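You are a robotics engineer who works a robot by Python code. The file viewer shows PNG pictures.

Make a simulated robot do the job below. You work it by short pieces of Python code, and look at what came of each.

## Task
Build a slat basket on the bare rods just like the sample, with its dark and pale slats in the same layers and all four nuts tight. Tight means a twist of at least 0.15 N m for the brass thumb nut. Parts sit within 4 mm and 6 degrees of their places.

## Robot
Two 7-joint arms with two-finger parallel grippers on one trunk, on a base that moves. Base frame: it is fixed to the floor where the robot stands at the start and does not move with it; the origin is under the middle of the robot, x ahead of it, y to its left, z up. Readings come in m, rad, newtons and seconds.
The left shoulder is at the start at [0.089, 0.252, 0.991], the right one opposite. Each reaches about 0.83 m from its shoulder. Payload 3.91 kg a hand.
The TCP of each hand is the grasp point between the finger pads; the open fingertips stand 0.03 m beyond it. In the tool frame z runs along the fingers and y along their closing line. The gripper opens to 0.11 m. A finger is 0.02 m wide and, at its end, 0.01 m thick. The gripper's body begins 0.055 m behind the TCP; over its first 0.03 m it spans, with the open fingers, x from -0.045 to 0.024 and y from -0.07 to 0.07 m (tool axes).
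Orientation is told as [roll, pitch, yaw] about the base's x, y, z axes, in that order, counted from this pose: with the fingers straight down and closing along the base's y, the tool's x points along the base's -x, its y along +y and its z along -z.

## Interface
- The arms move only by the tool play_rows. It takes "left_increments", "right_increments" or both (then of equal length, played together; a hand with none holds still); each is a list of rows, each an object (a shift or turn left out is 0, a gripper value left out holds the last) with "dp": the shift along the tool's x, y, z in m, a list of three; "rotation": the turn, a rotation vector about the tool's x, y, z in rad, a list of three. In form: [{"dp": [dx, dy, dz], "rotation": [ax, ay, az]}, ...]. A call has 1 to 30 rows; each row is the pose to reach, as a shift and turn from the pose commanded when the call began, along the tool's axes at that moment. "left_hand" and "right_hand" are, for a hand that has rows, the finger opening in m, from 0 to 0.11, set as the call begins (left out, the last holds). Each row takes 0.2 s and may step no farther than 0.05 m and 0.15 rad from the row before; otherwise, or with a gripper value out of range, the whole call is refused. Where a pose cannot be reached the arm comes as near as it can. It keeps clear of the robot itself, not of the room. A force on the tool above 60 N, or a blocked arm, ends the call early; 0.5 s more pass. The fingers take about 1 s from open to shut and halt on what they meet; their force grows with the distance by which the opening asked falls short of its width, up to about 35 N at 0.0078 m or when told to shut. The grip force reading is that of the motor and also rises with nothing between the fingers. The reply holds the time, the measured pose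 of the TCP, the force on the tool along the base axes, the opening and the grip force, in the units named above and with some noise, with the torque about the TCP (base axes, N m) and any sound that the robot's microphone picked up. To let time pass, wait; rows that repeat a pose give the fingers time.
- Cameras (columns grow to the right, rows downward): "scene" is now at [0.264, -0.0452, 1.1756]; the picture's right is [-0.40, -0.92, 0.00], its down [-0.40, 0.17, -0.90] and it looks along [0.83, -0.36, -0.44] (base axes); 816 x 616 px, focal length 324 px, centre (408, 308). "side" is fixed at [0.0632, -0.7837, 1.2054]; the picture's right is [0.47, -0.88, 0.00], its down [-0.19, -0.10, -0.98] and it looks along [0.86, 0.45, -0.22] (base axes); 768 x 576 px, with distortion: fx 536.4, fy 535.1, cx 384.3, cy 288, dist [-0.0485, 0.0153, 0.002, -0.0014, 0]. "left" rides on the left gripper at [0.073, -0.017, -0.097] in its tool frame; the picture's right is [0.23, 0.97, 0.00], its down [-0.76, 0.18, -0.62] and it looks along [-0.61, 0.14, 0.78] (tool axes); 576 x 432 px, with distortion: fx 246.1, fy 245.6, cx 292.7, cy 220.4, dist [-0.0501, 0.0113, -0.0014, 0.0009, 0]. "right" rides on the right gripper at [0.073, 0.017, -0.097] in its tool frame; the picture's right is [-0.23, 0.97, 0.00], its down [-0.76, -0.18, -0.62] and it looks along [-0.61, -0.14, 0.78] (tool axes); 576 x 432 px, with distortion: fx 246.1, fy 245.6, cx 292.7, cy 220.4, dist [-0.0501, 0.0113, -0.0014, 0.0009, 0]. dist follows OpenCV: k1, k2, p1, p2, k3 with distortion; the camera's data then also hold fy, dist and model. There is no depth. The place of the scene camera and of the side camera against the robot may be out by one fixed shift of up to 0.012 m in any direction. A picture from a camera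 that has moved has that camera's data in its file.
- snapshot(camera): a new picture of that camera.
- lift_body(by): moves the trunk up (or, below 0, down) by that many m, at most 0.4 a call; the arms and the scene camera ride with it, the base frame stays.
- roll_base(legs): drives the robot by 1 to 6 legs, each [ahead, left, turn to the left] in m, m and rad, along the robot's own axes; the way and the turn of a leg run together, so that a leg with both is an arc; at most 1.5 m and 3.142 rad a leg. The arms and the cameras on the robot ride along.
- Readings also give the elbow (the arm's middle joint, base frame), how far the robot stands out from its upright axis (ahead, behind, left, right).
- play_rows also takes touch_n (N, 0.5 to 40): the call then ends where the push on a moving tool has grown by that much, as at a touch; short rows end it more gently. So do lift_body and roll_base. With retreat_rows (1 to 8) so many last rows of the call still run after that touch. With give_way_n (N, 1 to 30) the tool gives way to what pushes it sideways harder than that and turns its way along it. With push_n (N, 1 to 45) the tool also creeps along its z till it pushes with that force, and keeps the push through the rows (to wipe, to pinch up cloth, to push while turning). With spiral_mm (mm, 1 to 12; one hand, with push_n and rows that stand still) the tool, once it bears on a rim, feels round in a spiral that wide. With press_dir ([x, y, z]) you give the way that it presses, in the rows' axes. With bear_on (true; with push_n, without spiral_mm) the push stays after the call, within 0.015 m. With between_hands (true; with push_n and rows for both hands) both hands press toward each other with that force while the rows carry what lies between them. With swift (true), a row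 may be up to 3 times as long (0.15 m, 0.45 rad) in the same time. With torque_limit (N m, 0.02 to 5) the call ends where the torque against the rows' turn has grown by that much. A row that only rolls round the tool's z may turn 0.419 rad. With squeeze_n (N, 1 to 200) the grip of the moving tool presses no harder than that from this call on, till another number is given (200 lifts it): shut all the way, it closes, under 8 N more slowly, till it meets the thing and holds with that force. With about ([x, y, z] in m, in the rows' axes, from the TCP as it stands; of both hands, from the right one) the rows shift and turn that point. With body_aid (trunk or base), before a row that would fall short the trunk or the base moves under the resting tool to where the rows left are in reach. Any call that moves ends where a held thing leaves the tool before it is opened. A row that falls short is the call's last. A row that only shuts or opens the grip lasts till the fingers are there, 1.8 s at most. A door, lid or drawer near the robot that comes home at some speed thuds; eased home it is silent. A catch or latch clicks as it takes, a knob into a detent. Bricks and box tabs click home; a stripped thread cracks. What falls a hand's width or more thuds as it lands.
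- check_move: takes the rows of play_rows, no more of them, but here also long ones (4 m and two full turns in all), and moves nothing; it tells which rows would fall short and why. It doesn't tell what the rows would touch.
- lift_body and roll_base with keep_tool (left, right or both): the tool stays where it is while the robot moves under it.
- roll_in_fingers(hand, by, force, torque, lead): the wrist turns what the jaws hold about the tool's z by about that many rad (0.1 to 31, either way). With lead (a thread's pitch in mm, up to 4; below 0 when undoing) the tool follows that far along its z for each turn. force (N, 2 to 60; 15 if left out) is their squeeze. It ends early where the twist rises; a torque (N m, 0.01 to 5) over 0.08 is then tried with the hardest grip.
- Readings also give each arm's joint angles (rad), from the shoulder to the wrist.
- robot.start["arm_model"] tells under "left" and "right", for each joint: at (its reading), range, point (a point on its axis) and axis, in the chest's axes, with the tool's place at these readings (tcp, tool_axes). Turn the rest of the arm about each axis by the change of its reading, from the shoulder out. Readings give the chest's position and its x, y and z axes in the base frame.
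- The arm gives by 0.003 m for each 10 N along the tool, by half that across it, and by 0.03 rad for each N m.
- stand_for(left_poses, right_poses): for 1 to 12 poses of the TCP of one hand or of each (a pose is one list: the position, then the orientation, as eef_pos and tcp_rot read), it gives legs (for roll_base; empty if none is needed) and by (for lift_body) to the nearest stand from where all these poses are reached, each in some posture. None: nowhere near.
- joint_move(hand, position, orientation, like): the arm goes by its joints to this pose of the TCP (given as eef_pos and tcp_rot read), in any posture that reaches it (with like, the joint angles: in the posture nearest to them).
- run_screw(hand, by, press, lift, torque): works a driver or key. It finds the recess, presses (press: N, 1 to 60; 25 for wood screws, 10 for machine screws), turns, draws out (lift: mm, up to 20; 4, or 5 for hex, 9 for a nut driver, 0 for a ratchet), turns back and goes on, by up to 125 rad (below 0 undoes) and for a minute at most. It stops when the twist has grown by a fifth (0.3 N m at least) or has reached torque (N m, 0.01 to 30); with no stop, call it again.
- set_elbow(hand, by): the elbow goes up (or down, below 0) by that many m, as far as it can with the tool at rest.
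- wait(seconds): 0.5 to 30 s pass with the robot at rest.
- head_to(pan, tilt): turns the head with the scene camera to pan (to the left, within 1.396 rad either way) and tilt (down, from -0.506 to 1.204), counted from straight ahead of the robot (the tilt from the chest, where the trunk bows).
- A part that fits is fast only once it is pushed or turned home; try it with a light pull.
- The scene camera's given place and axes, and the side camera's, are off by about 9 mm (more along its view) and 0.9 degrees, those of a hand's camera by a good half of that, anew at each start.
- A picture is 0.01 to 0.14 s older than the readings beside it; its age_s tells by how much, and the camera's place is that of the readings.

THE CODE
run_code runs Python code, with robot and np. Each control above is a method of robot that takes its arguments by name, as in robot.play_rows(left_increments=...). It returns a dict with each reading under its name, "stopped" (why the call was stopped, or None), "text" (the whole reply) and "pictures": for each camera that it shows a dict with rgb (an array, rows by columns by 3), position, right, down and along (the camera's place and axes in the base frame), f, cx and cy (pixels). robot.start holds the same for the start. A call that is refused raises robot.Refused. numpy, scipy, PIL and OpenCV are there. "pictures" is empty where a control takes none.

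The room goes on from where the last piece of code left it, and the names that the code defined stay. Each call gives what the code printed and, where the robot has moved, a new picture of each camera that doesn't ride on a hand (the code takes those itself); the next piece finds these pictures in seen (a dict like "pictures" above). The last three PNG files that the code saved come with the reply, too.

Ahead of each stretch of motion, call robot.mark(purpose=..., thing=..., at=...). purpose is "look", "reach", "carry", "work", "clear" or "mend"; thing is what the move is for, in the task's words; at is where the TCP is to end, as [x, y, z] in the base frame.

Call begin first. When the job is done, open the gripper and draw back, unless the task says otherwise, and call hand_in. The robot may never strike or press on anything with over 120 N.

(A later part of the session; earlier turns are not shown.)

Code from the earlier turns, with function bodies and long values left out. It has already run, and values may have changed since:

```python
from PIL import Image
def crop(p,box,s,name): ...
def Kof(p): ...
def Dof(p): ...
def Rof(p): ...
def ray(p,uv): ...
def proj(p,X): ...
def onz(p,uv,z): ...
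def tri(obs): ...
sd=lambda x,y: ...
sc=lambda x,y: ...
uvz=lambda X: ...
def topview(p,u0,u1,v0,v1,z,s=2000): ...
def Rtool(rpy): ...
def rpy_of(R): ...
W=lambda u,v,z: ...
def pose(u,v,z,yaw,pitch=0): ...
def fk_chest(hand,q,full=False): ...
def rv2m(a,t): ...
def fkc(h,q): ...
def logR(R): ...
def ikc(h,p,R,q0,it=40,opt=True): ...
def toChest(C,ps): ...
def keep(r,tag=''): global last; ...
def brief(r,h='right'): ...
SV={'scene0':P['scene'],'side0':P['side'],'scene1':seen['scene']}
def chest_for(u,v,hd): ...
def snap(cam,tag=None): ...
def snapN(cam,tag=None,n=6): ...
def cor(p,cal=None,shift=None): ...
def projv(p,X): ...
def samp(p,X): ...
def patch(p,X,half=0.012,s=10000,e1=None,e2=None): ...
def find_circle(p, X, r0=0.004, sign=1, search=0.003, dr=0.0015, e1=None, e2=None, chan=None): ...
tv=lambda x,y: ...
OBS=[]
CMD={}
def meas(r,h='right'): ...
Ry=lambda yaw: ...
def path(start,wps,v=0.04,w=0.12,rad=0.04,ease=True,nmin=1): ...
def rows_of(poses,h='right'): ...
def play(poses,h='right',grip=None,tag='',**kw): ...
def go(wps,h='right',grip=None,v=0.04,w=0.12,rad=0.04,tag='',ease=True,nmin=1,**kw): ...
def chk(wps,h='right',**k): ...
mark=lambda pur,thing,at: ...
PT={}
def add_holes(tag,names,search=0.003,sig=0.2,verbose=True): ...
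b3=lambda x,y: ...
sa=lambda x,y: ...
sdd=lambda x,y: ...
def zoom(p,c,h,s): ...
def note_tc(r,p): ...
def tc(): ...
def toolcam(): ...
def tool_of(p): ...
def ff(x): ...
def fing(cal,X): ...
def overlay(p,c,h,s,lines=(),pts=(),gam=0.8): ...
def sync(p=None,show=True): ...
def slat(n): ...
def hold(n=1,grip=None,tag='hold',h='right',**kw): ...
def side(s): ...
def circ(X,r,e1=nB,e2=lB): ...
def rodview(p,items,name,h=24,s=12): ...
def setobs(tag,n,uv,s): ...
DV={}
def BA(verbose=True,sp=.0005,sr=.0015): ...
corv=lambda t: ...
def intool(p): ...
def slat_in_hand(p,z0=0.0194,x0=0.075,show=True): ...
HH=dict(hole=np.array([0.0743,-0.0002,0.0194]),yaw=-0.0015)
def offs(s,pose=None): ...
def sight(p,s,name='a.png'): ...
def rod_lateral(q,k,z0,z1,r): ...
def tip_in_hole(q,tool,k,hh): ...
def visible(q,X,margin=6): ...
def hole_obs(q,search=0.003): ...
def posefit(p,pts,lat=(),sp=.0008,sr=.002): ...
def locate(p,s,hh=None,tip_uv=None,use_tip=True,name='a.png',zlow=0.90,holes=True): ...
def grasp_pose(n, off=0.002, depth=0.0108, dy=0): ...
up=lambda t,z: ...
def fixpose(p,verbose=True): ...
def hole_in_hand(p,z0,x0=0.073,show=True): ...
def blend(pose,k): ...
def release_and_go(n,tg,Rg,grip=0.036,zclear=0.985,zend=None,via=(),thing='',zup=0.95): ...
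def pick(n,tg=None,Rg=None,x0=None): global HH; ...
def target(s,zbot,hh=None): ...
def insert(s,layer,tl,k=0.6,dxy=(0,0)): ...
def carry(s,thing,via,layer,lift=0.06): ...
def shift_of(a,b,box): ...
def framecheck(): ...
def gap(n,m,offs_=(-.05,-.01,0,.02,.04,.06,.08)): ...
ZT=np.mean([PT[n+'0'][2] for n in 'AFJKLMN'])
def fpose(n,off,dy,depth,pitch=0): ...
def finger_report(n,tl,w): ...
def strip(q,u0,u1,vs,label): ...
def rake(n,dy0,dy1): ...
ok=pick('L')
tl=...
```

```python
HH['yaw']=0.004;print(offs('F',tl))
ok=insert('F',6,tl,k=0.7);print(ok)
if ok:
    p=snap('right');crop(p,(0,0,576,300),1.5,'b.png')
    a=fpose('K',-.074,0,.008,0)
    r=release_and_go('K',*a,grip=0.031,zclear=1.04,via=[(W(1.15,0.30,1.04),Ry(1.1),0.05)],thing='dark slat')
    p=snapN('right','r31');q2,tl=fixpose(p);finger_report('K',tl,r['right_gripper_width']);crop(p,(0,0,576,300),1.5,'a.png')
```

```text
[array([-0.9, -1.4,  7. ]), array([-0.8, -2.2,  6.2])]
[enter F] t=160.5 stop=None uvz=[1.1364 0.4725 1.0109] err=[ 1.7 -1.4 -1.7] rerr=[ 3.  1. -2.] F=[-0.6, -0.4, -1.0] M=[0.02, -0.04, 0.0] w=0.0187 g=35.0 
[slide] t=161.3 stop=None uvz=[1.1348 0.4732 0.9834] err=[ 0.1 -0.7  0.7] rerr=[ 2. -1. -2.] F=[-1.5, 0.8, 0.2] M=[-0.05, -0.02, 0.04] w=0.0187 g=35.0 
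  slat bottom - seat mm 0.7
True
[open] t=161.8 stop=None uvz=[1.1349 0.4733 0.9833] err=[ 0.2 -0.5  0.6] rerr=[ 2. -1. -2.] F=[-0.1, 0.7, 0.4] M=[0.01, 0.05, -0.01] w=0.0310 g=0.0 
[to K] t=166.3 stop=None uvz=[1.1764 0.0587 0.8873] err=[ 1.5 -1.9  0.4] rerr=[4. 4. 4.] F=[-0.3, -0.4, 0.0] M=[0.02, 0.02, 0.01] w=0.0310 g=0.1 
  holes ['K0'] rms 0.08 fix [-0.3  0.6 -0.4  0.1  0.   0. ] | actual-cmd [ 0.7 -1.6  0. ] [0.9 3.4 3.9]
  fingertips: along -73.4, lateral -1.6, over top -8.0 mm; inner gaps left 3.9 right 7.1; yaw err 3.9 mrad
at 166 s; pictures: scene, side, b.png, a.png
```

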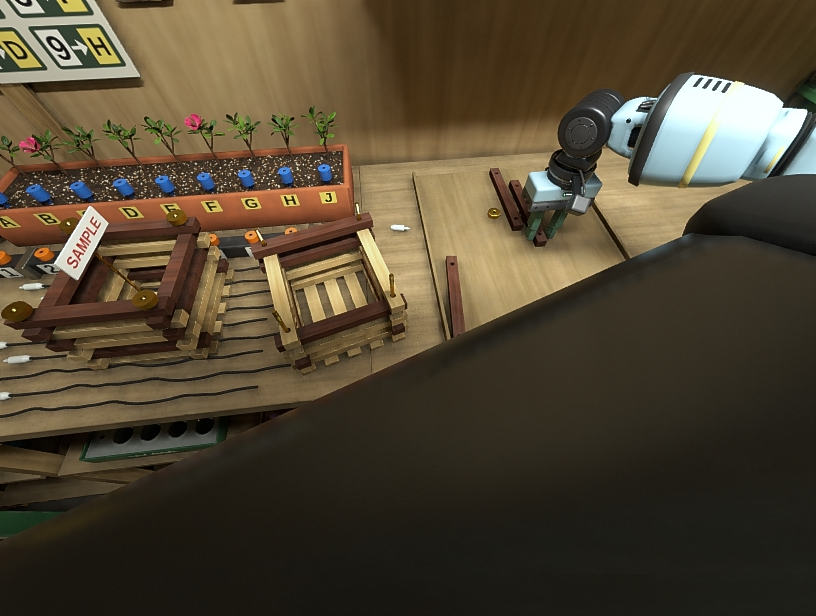

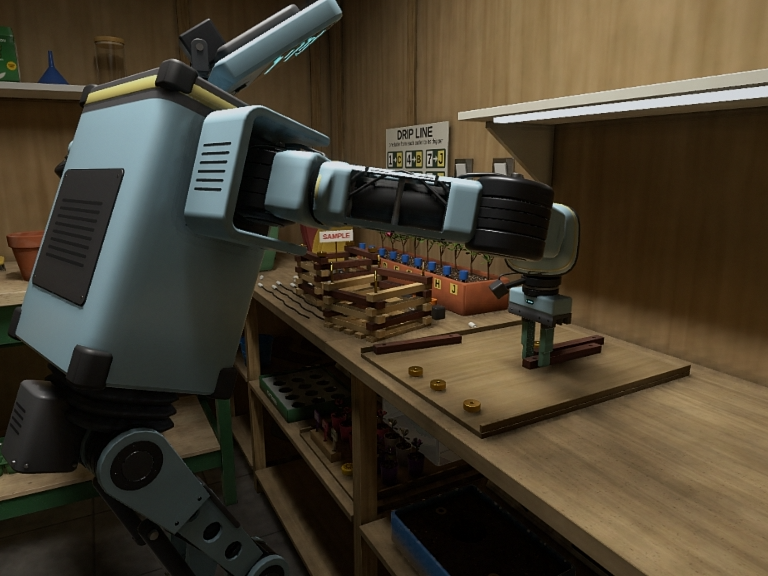

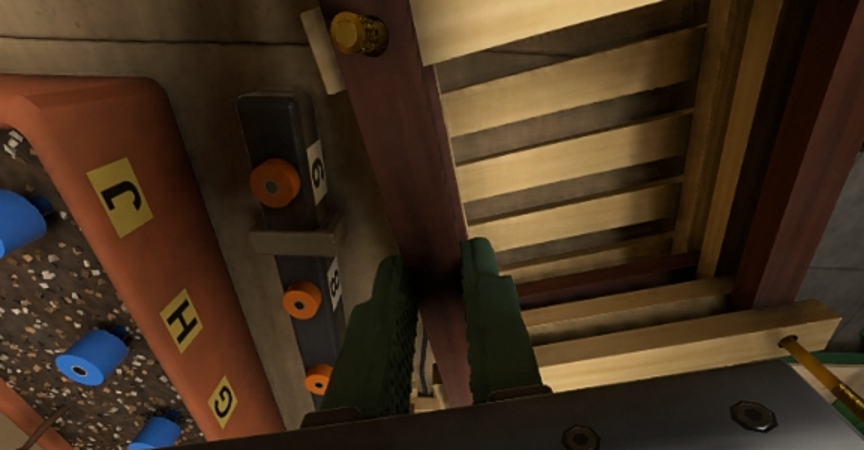

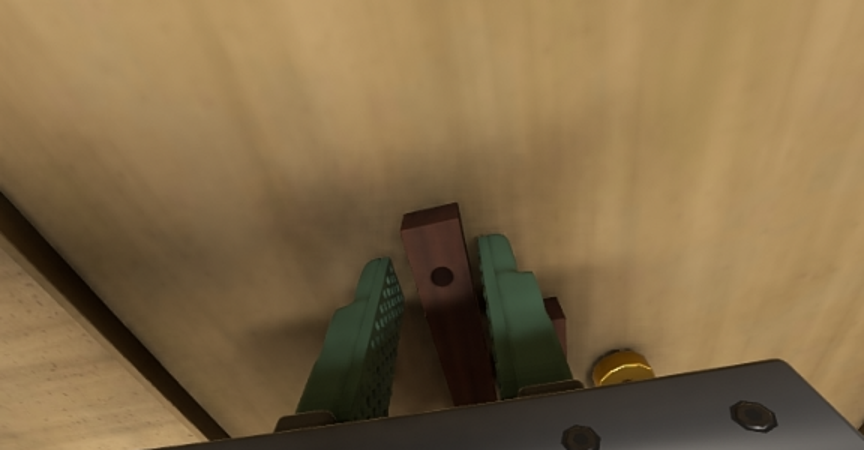

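```python
blend(tl,0.6)
r=go([fpose('K',-.066,-.0052,.010,0)+(0.003,),fpose('K',-.003,-.0055,.0112,0)],v=.018,tag='slide to middle')
p=snapN('right','r32');crop(p,(0,0,576,300),1.5,'b.png')
ok=(not r['stopped']) and pick('K');print(ok)
def setyaw():
    HH['yaw']=float(np.clip(HH['hole'][1]/HH['hole'][0]*0.8,-.005,.005))
if ok:
    setyaw()
    r=carry('N','dark slat, layer 6, onto the near rods',[(W(1.11,0.20,1.062),Ry(0.95),0.08)],6)
    if r:
        p=snapN('right','r33');slat_in_hand(p,HH['hole'][2],HH['hole'][0]);tl=locate(p,'N',zlow=0.949)
```

```text
[slide to middle] t=167.8 stop=None uvz=[1.246  0.0535 0.8832] err=[ 0.2 -0.6 -0.5] rerr=[-2. -1. -3.] F=[0.6, 0.4, 0.1] M=[-0.01, 0.02, 0.01] w=0.0310 g=0.0 
[close] t=168.3 stop=None uvz=[1.2461 0.0535 0.8832] err=[ 0.3 -0.6 -0.5] rerr=[-3. -3. -3.] F=[0.2, -0.2, -0.1] M=[-0.03, 0.0, 0.0] w=0.0185 g=34.9 
 hole mm [71.19 -0.58 18.54] r 4.12 0.03 edges y0 mm/slope mrad [(array([-9.92, -9.14]), np.float64(0.05)), (array([ 9.98, -8.37]), np.float64(0.03))]
  width 19.94 expected x 72.0 {'hole': array([ 0.0712, -0.0006,  0.0185]), 'yaw': -0.001}
True
[carry] t=172.7 stop=None uvz=[0.9917 0.4361 1.0321] err=[ 2.2  1.  -2.7] rerr=[-6. -1. -0.] F=[-0.4, 0.4, 0.0] M=[-0.03, 0.01, -0.01] w=0.0185 g=34.6 
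  q [1.981, 0.407, -1.45, 1.958, 1.632, -1.686, 0.058] elbow [1.0536 0.1358 1.1846]
 hole mm [71.16 -0.37 18.54] r 4.15 0.05 edges y0 mm/slope mrad [(array([-9.9 , -6.84]), np.float64(0.06)), (array([ 9.87, -4.3 ]), np.float64(0.05))]
  tip seen off by mm [-1.3  1.5 -0. ] score 396 27
  rod FR 0.949 lateral mm 1.02 score 0.038
  rod FL 0.949 lateral mm 3.13 score 0.02
  0 holes; res tip [ 0.  -0.5] lat [-0.7  8.4] rms 2.78
  fix mm/mrad [ 1.  -1.6  0.  -0.1 -0.5  0.2] | actual-cmd [ 0.7  1.6 -1.9] [-1.7 -2.9  1.2] | hole-rod [array([-1.2, -1.3,  5.3]), array([-1.3, -1.1,  4.9])]
at 173 s; pictures: scene, side, b.png, a.png
```

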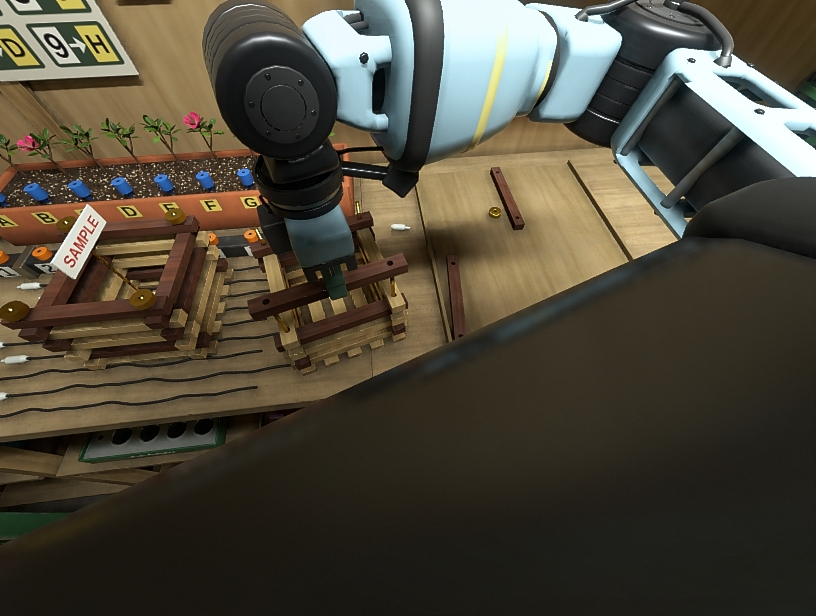

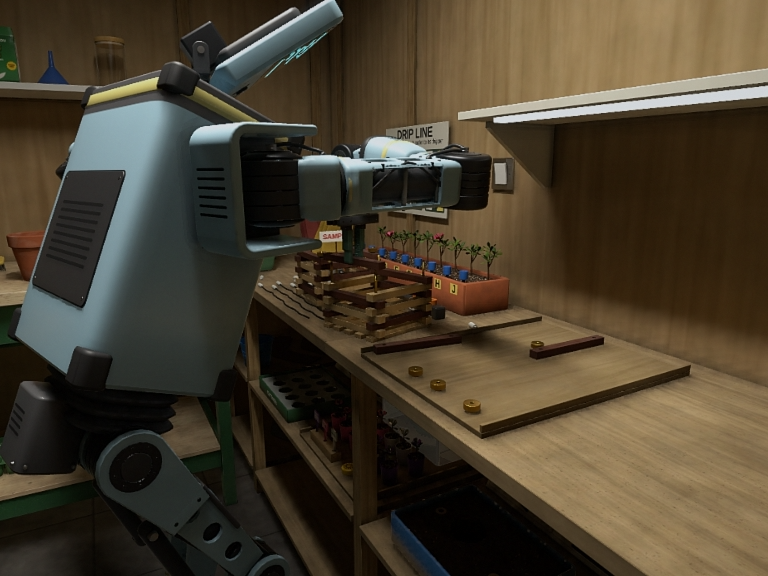

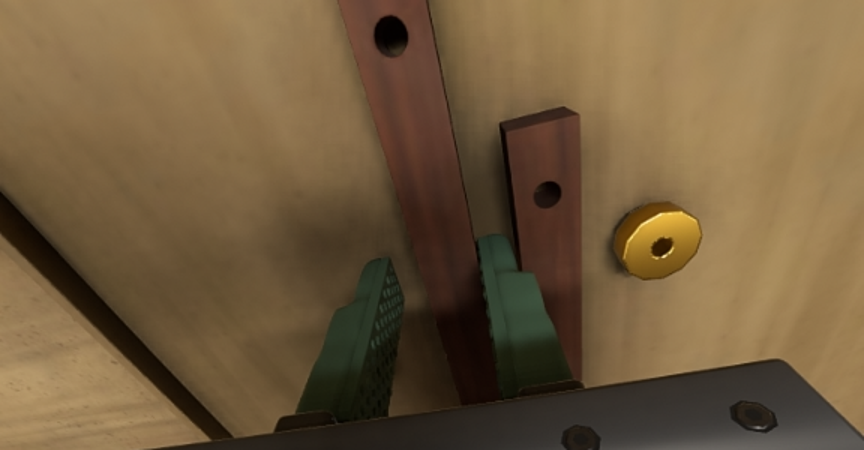

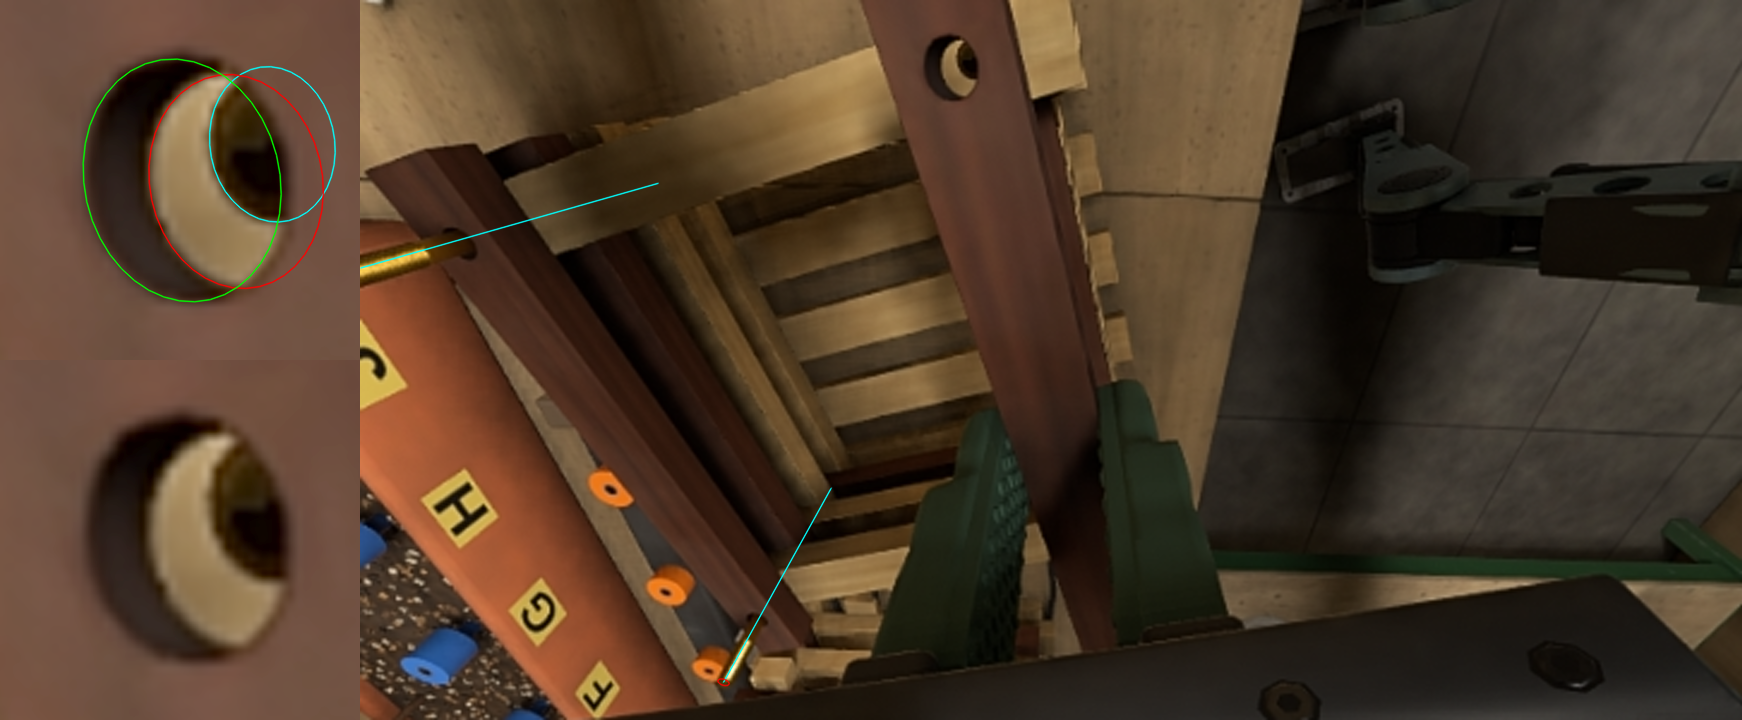

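```python
HH['hole'][1]=-0.0004
ok=insert('N',6,tl,k=0.7);print(ok)
if ok:
    p=snap('right');crop(p,(0,0,576,300),1.5,'b.png')
    tg,Rg=grasp_pose('J',off=-0.002,depth=.011)
    r=release_and_go('J',tg,Rg,grip=0.036,zclear=1.04,via=[(W(1.08,0.29,1.04),Ry(1.0),0.05)],thing='dark slat')
    p=snapN('right','r34');q2,tl=fixpose(p);finger_report('J',tl,r['right_gripper_width']);crop(p,(0,0,576,300),1.5,'a.png')
```

```text
[enter N] t=174.2 stop=None uvz=[0.9903 0.4353 1.0104] err=[ 0.7  0.2 -0.4] rerr=[-2.  1. -0.] F=[-0.8, 0.0, -0.8] M=[-0.01, -0.03, 0.04] w=0.0185 g=34.7 
[slide] t=175.0 stop=None uvz=[0.9883 0.4347 0.9815] err=[-1.4 -0.4  0.6] rerr=[-2. -0. -0.] F=[-0.2, 0.9, -0.2] M=[0.01, -0.03, 0.0] w=0.0185 g=35.0 
  slat bottom - seat mm 0.6
True
[open] t=175.6 stop=None uvz=[0.9882 0.4347 0.9816] err=[-1.4 -0.4  0.7] rerr=[-2. -0. -0.] F=[-0.2, -0.8, 0.1] M=[0.01, -0.03, 0.0] w=0.0356 g=0.1 
[to J] t=180.2 stop=None uvz=[1.2957 0.0924 0.8839] err=[ 0.3  0.4 -0. ] rerr=[ 2. -0. -5.] F=[0.2, 0.2, -0.1] M=[0.01, 0.0, -0.03] w=0.0356 g=0.0 
  holes ['J0'] rms 0.03 fix [ 0.5 -0.1 -0.  -0.  -0.1 -0.1] | actual-cmd [-0.7 -0.3 -1.1] [ 4.5 -0.9 -6.8]
  fingertips: along -2.7, lateral -0.2, over top -12.1 mm; inner gaps left 7.6 right 8.0; yaw err -6.8 mrad
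at 180 s; pictures: scene, side, b.png, a.png
```

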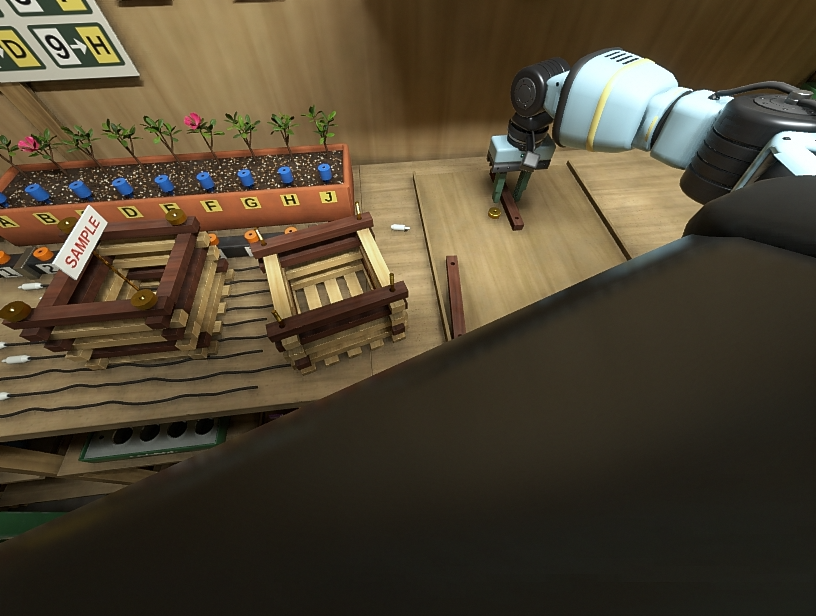

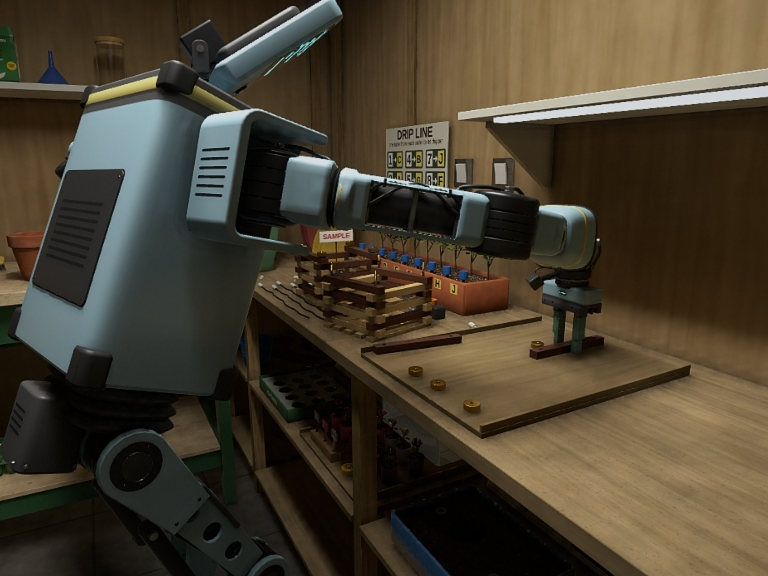

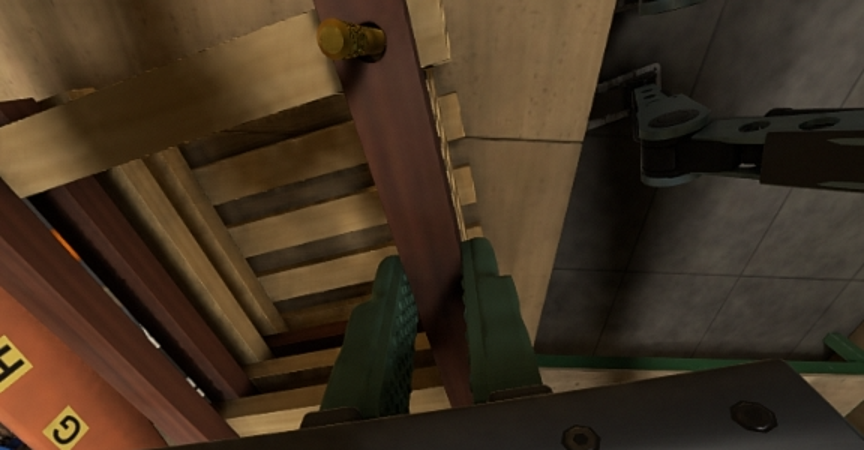

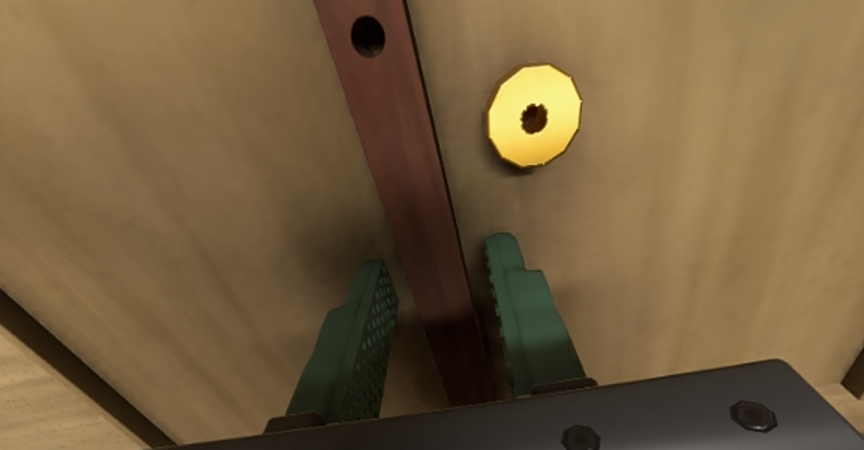

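```python
blend(tl,0.3)
ok=pick('J');print(ok)
if ok:
    setyaw()
    r=carry('L','dark slat, layer 7, onto the left rods',[(W(1.14,0.25,1.06),Ry(.1),0.07)],7)
    if r:
        p=snapN('right','r35');slat_in_hand(p,HH['hole'][2],HH['hole'][0]);tl=locate(p,'L',zlow=0.97)
```

```text
[close] t=180.7 stop=None uvz=[1.2958 0.0923 0.8841] err=[0.6 0.4 0.5] rerr=[ 0. -1. -4.] F=[0.1, -0.6, -0.3] M=[-0.02, -0.01, -0.04] w=0.0185 g=34.6 
 hole mm [72.3  -0.57 18.92] r 4.1 0.03 edges y0 mm/slope mrad [(array([-10.3 ,  -3.69]), np.float64(0.04)), (array([ 9.92, -6.25]), np.float64(0.03))]
  width 20.09 expected x 72.8 {'hole': array([ 0.0723, -0.0006,  0.0183]), 'yaw': -0.001}
True
[carry] t=184.7 stop=None uvz=[1.039  0.5287 1.0338] err=[-0.8 -1.1 -0.8] rerr=[ 4. -1.  0.] F=[0.3, 0.2, 0.4] M=[-0.02, -0.03, 0.01] w=0.0185 g=34.5 
  q [2.002, 0.152, -1.478, 1.506, 1.602, -1.669, 1.431] elbow [1.0441 0.2194 1.1929]
 hole mm [72.28 -0.47 18.33] r 4.12 0.05 edges y0 mm/slope mrad [(array([-9.82, -7.86]), np.float64(0.07)), (array([ 9.9 , -5.23]), np.float64(0.09))]
  tip seen off by mm [1.5 0.2 0. ] score 28 21
  1 holes; res tip [-0.1  0.7] lat [] rms 0.95
  fix mm/mrad [ 1.1 -1.  -0.9  1.8  0.3 -3.4] | actual-cmd [ 0.5 -2.3 -1.2] [ 4.2  3.1 -1.9] | hole-rod [array([ 0.2, -2. ,  6. ]), array([ 0.1, -2.3,  5.7])]
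at 185 s; pictures: scene, side, a.png
```

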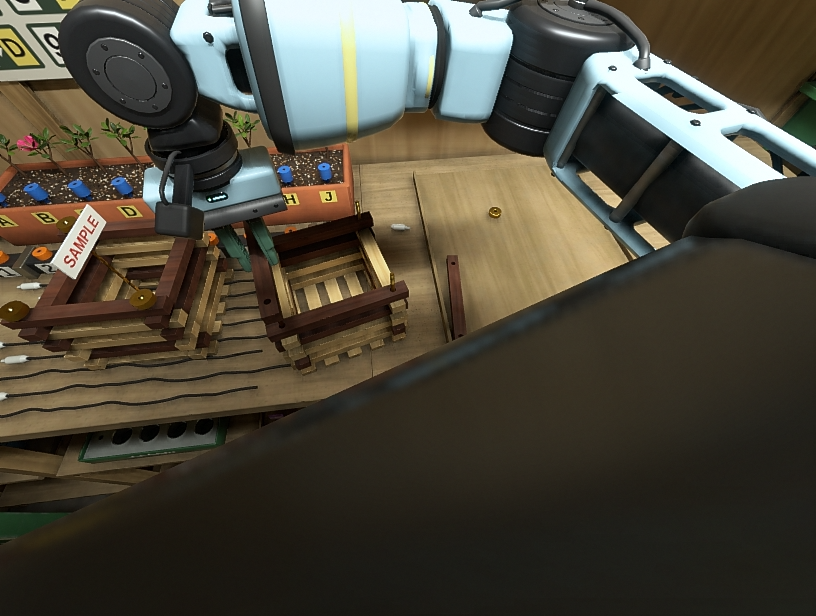

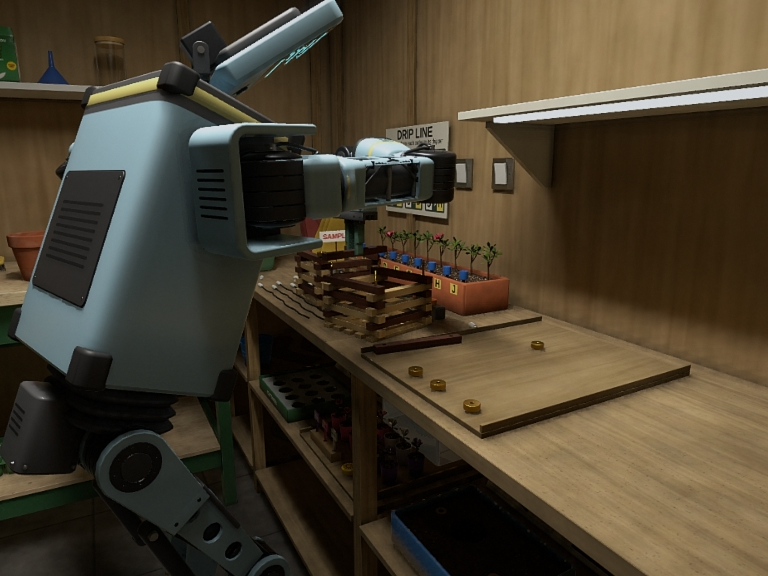

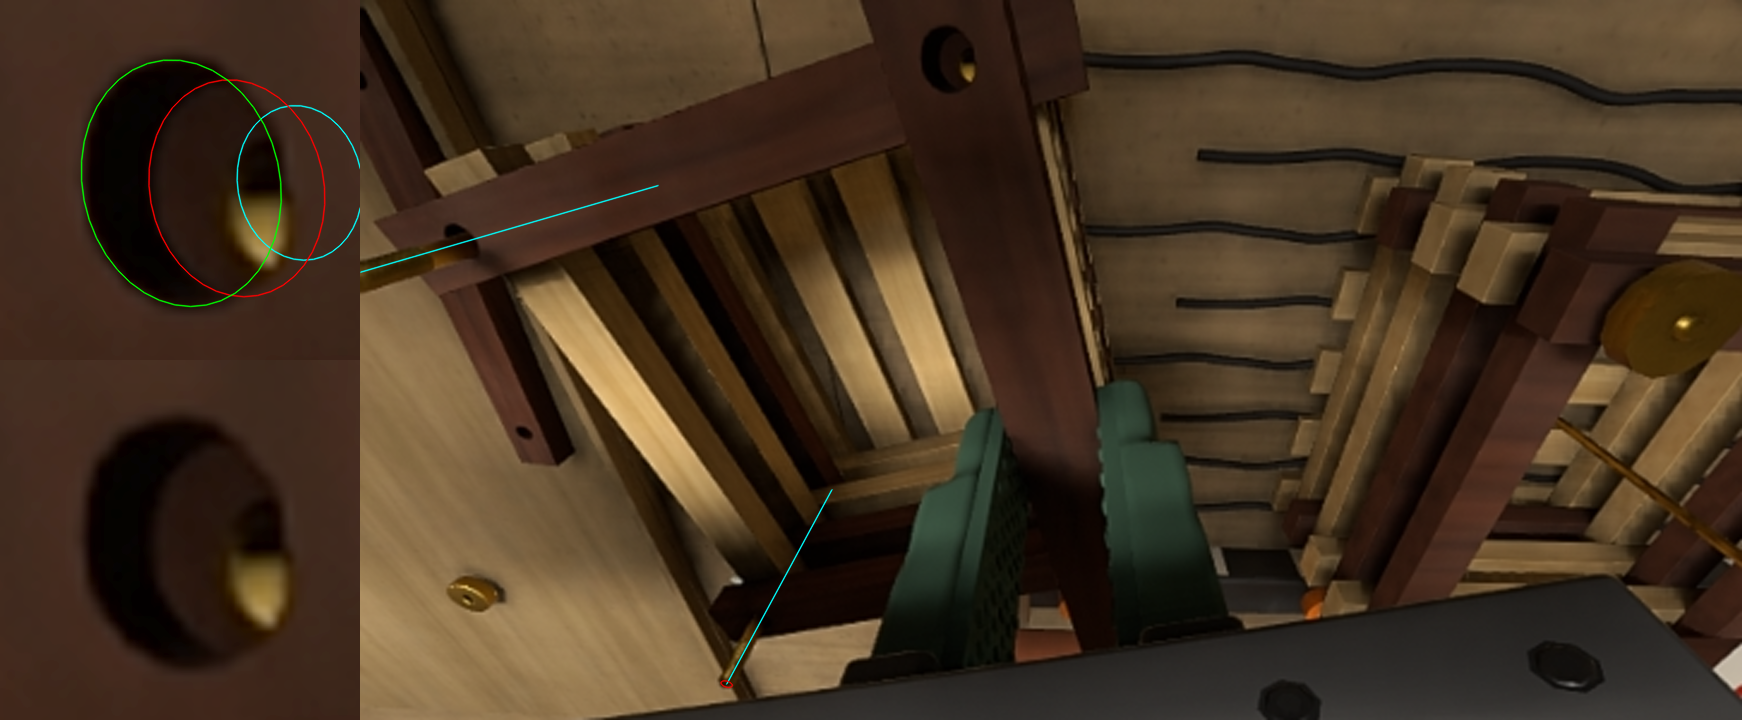

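```python
HH['hole'][1]=-0.0005;HH['yaw']=-0.006
qh=intool(SV['r35']);uvh=projv(qh,np.array([0.0723,-0.0006,0.0183]));o=np.array([int(uvh[0]-20),int(uvh[1]-20)])
tl=locate(SV['r35'],'L',zlow=0.97,tip_uv=o+np.array([285,201])/9)
```

```text
1 holes; res tip [0.2 0.4] lat [] rms 0.6
  fix mm/mrad [ 0.9  0.1 -0.4  0.9  0.3 -2.5] | actual-cmd [-0.3 -1.5 -0.8] [ 3.5  2.6 -1. ] | hole-rod [array([ 0.7, -1.1,  6.4]), array([ 0.7, -1.1,  6.1])]
at 185 s; pictures: a.png
```

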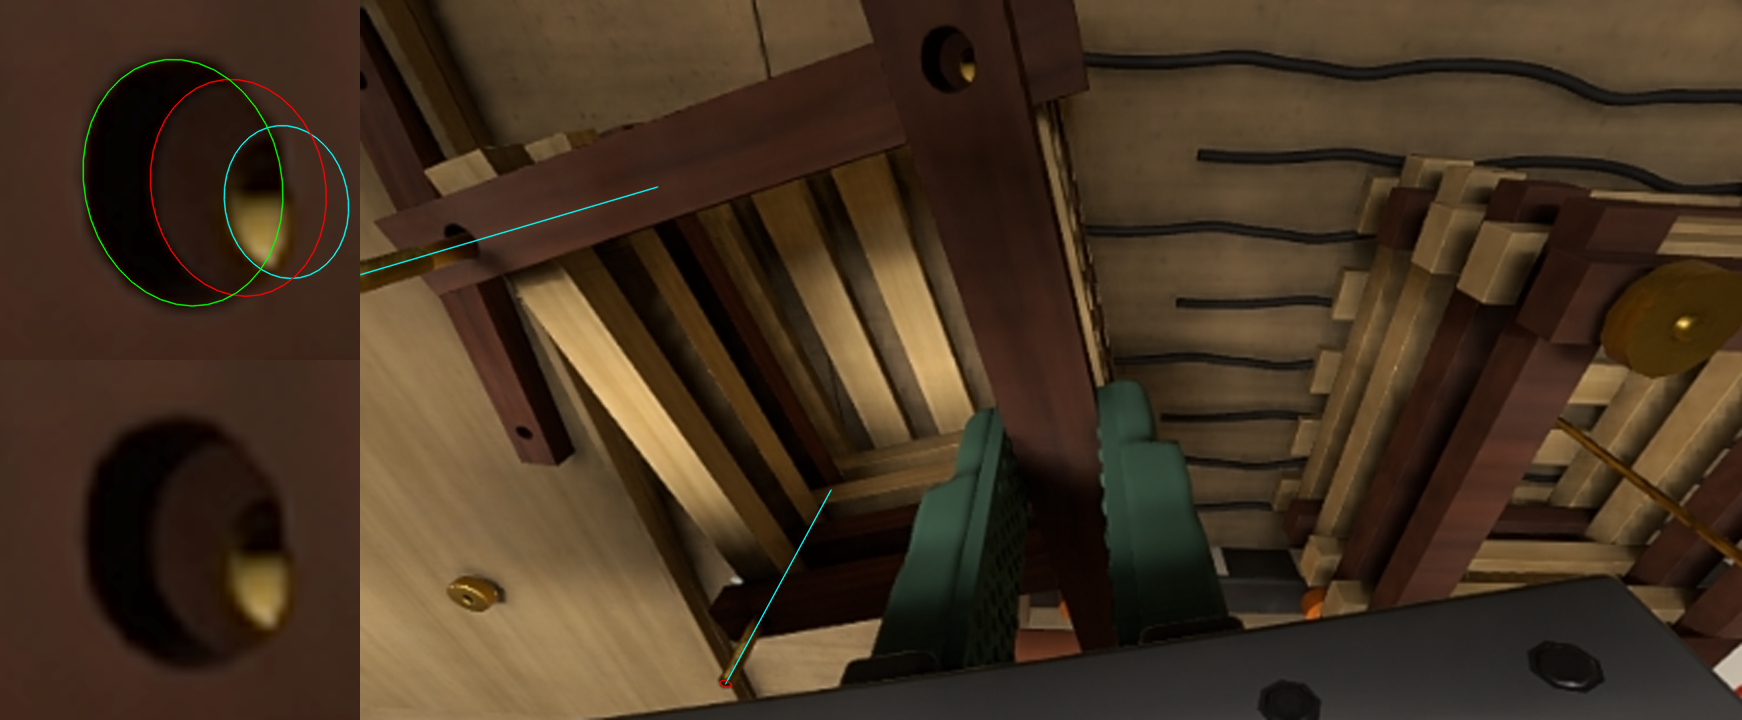

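```python
ok=insert('L',7,tl,k=0.7);print(ok)
p=snap('right');crop(p,(0,0,576,300),1.5,'b.png')
def edge_dir(q,c,yw,z,xs):
    R=Ry(yw);ys=np.linspace(-.016,.016,321);G=c+xs[:,None,None]*(-R[:,0])+ys[None,:,None]*R[:,1];G[...,2]=z
    return samp(q,G)
a1=PT['A1'];T_=[]
for t in('r13','r3','r17','r1'):
    q=corv(t) if t in DV else fixpose(SV[t],False)[0]
    im=edge_dir(q,a1,-0.128,ZT,np.linspace(.025,-.175,1000));im=np.clip(im*1.5,0,255).astype('u1').copy()
    for x in(60,260):im[::6,x]=(0,255,255)
    T_.append(im)
Image.fromarray(np.hstack(T_)).save('a.png')
```

```text
[enter L] t=186.3 stop=None uvz=[1.0409 0.5306 1.0104] err=[ 1.1  0.9 -0.2] rerr=[ 2. -1.  1.] F=[0.1, 0.5, 0.0] M=[0.0, -0.04, 0.01] w=0.0185 g=34.6 
[slide] t=187.0 stop=None uvz=[1.0398 0.5291 0.9969] err=[ 0.  -0.5  0.2] rerr=[ 4. -0.  1.] F=[0.0, 0.1, 0.7] M=[-0.01, -0.01, 0.0] w=0.0185 g=35.1 
  slat bottom - seat mm 0.2
True
at 187 s; pictures: scene, side, b.png, a.png
```

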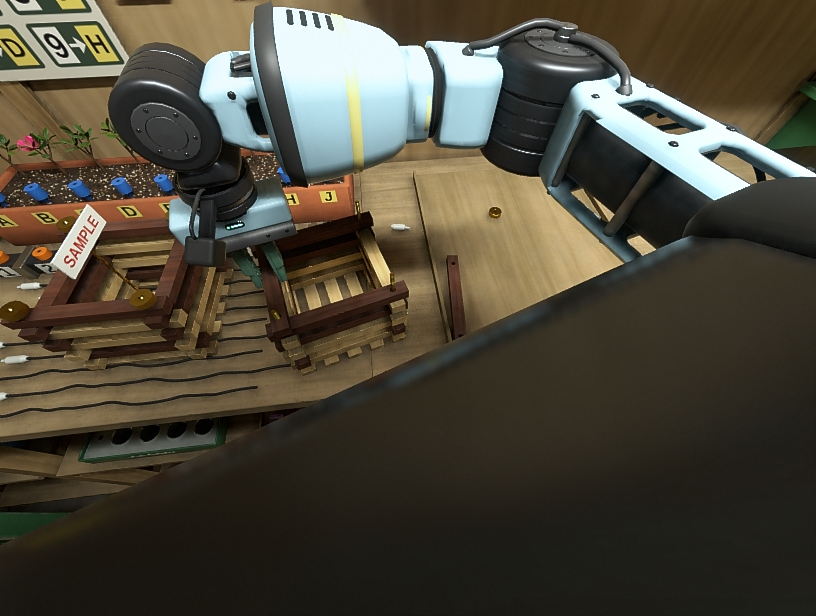

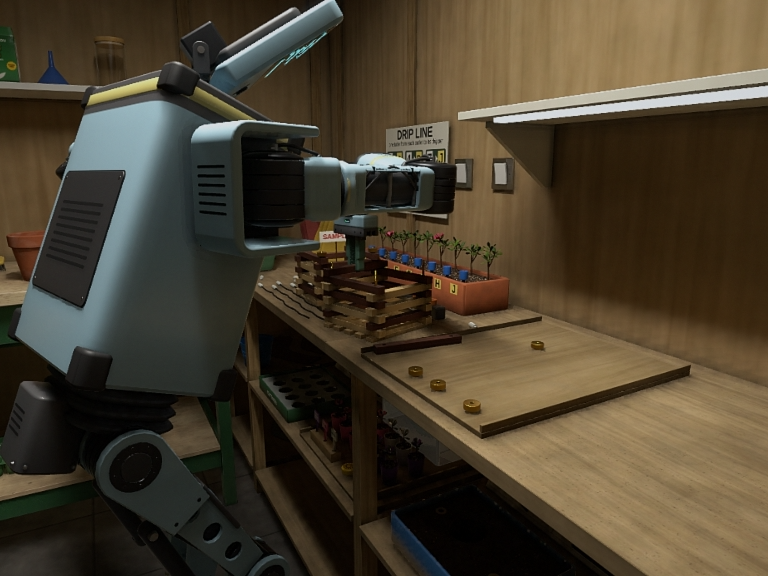

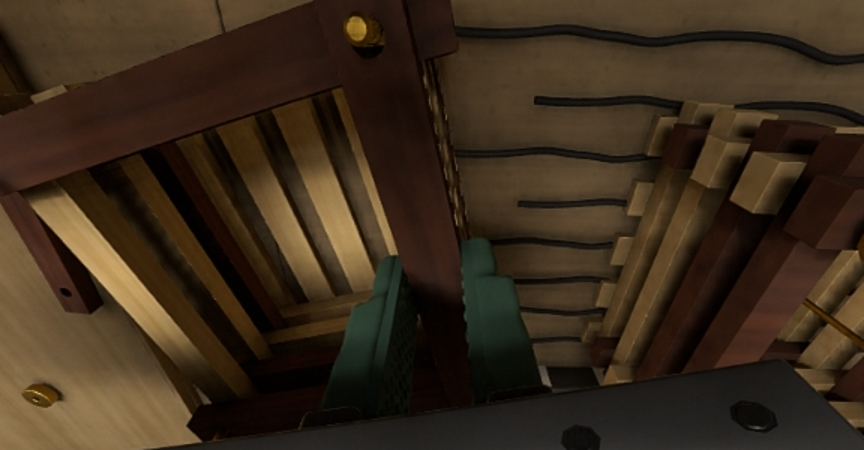

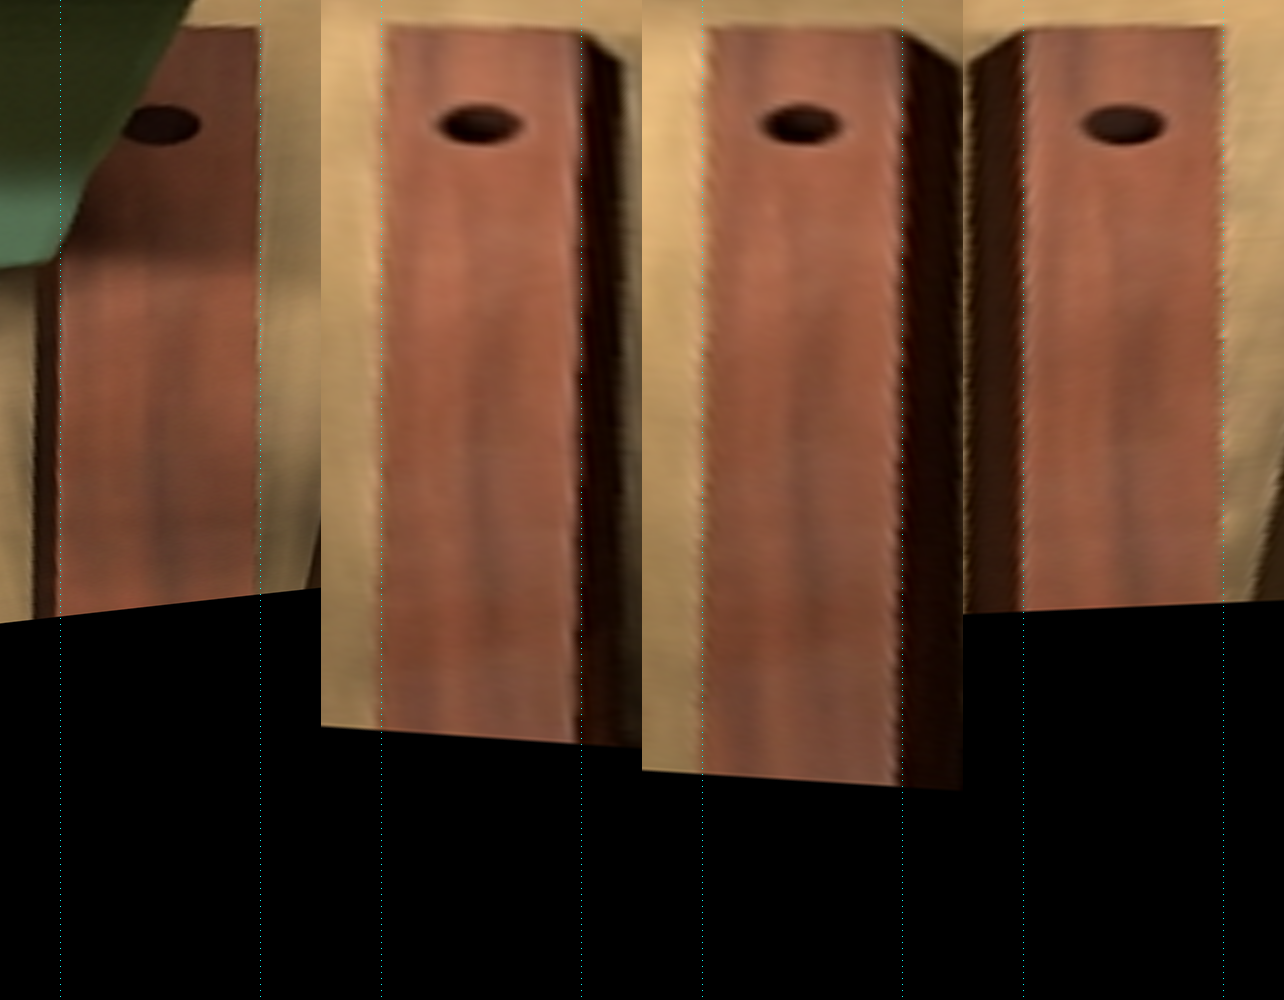

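```python
PT['A0']=PT['A1']-0.15*W(np.cos(-.126),np.sin(-.126),0);OBS[:]=[o for o in OBS if o[1]!='A0']
a=fpose('A',.06,-.001,.008,0)
t0,R0_=CMD['right']
mark('clear','slat on the rods',up(t0,1.04));hold(1,grip=0.030,tag='open')
b=fpose('A',-.002,-.0075,.0112,0)
wp=[(up(t0,1.042),R0_,0.025),(up(a[0],1.04)+W(0,0.025,0),Ry(-.05),0.04),(up(a[0],0.95),a[1],0.03),(a[0],a[1],0.004)]
poses=path(CMD['right'],wp);poses+=path(a,[b],v=.018)
print(len(poses),robot.check_move(right_increments=rows_of(poses))['text'])
mark('reach','dark slat',b[0])
r=play(poses,tag='to A')
p=snapN('right','r36');crop(p,(0,0,576,300),2,'a.png')
```

```text
[open] t=187.5 stop=None uvz=[1.0398 0.5294 0.9968] err=[-0.  -0.3  0.1] rerr=[-3. -1.  1.] F=[0.5, -0.7, 0.0] M=[-0.01, 0.07, 0.01] w=0.0300 g=0.1 
19 every row is in reach
[to A] t=191.8 stop=None uvz=[1.0443 0.2483 0.8845] err=[ 1.1 -1.   0.8] rerr=[-6. -0. -0.] F=[0.2, 0.3, 0.1] M=[0.01, -0.01, -0.01] w=0.0300 g=0.1
at 192 s; pictures: scene, side, a.png
```

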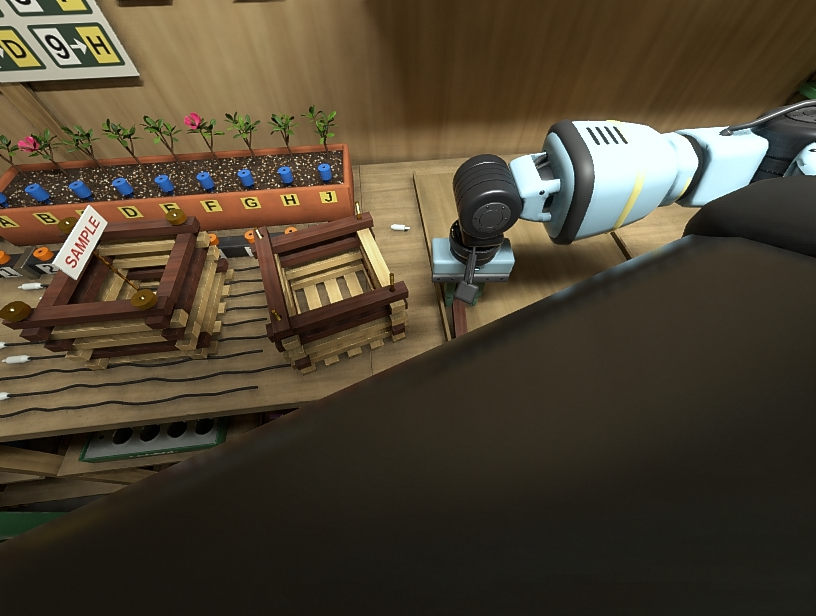

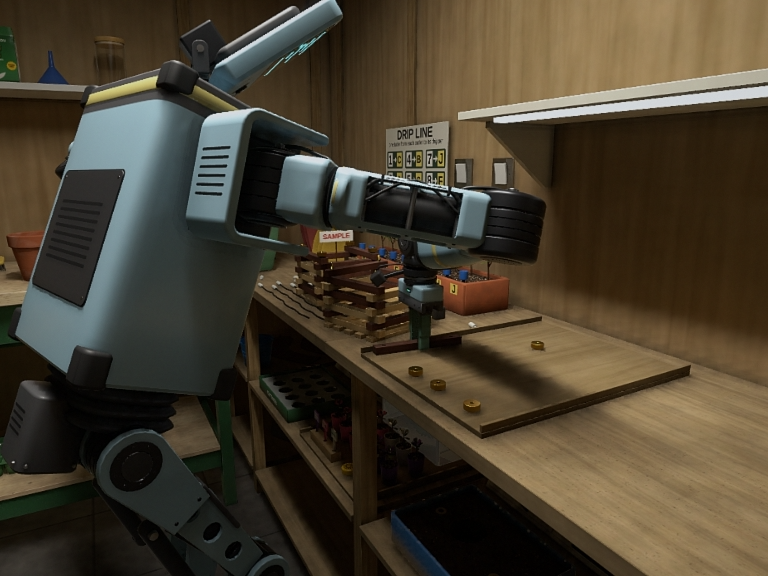

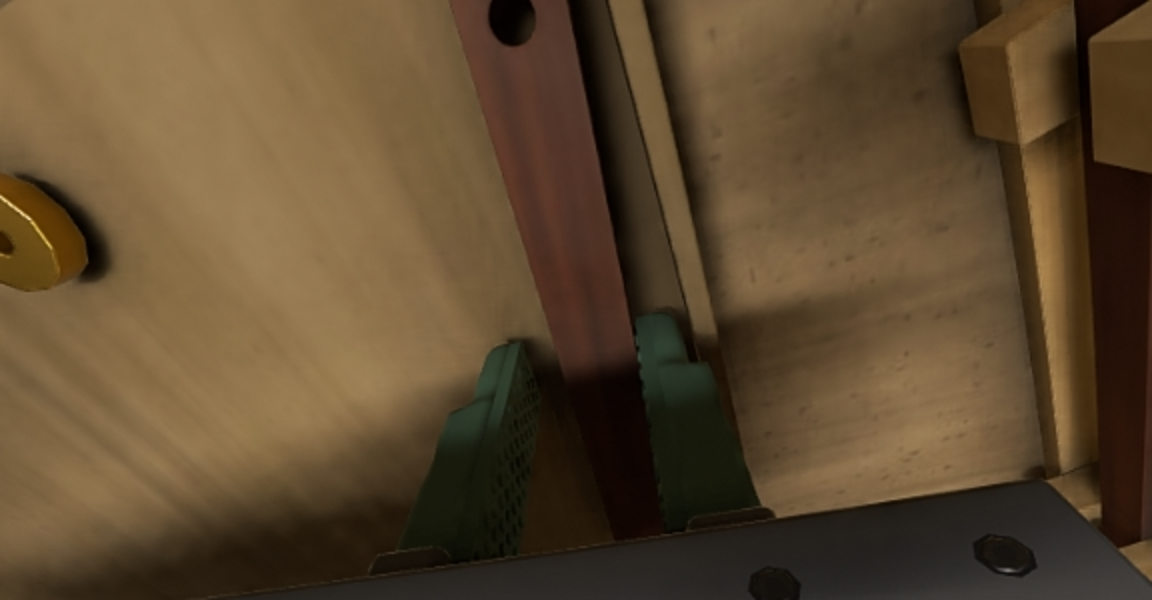

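```python
ok=pick('A',x0=0.0755);print(ok)
if ok:
    setyaw()
    t0=CMD['right'][0]
    r=carry('R','dark slat, layer 7, onto the right rods',[(W(1.055,0.275,1.06),Ry(0.05),0.04)],7,lift=0.11)
    if r:
        p=snapN('right','r37');slat_in_hand(p,HH['hole'][2],HH['hole'][0]);tl=locate(p,'R',zlow=0.98)
```

```text
[close] t=192.3 stop=None uvz=[1.0442 0.2484 0.8844] err=[ 1.  -1.   0.7] rerr=[-5.  0. -0.] F=[0.0, -0.2, -0.3] M=[-0.01, 0.0, 0.01] w=0.0186 g=34.8 
 hole mm [75.44 -0.12 19.14] r 4.07 0.08 edges y0 mm/slope mrad [(array([-9.9 , -1.82]), np.float64(0.04)), (array([ 9.89, -0.29]), np.float64(0.03))]
  width 19.87 expected x 75.5 {'hole': array([ 0.0754, -0.0001,  0.0194]), 'yaw': -0.001}
True
[carry] t=194.9 stop=None uvz=[1.0798 0.3855 1.0372] err=[-0.8  0.2  1.5] rerr=[-0. -4.  0.] F=[0.1, 1.0, -0.5] M=[-0.04, 0.01, 0.01] w=0.0186 g=35.2 
  q [1.979, 0.576, -1.442, 1.822, 1.614, -1.7, 1.319] elbow [1.0507 0.0809 1.1855]
 hole mm [75.56 -0.14 19.42] r 4.1 0.06 edges y0 mm/slope mrad [(array([-9.9, -2.9]), np.float64(0.03)), (array([ 11.57, -24.13]), np.float64(0.92))]
  tip seen off by mm [-0.8 -0.9  0. ] score 154 29
  0 holes; res tip [ 0.1 -0.2] lat [] rms 0.51
  fix mm/mrad [-0.5  1.  -0.   0.2  0.1 -0.3] | actual-cmd [-1.2  0.1  1.6] [ 1.8 -3.1  0.1] | hole-rod [array([1. , 0.4, 8.3]), array([1. , 0.4, 8.8])]
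at 195 s; pictures: scene, side, a.png
```

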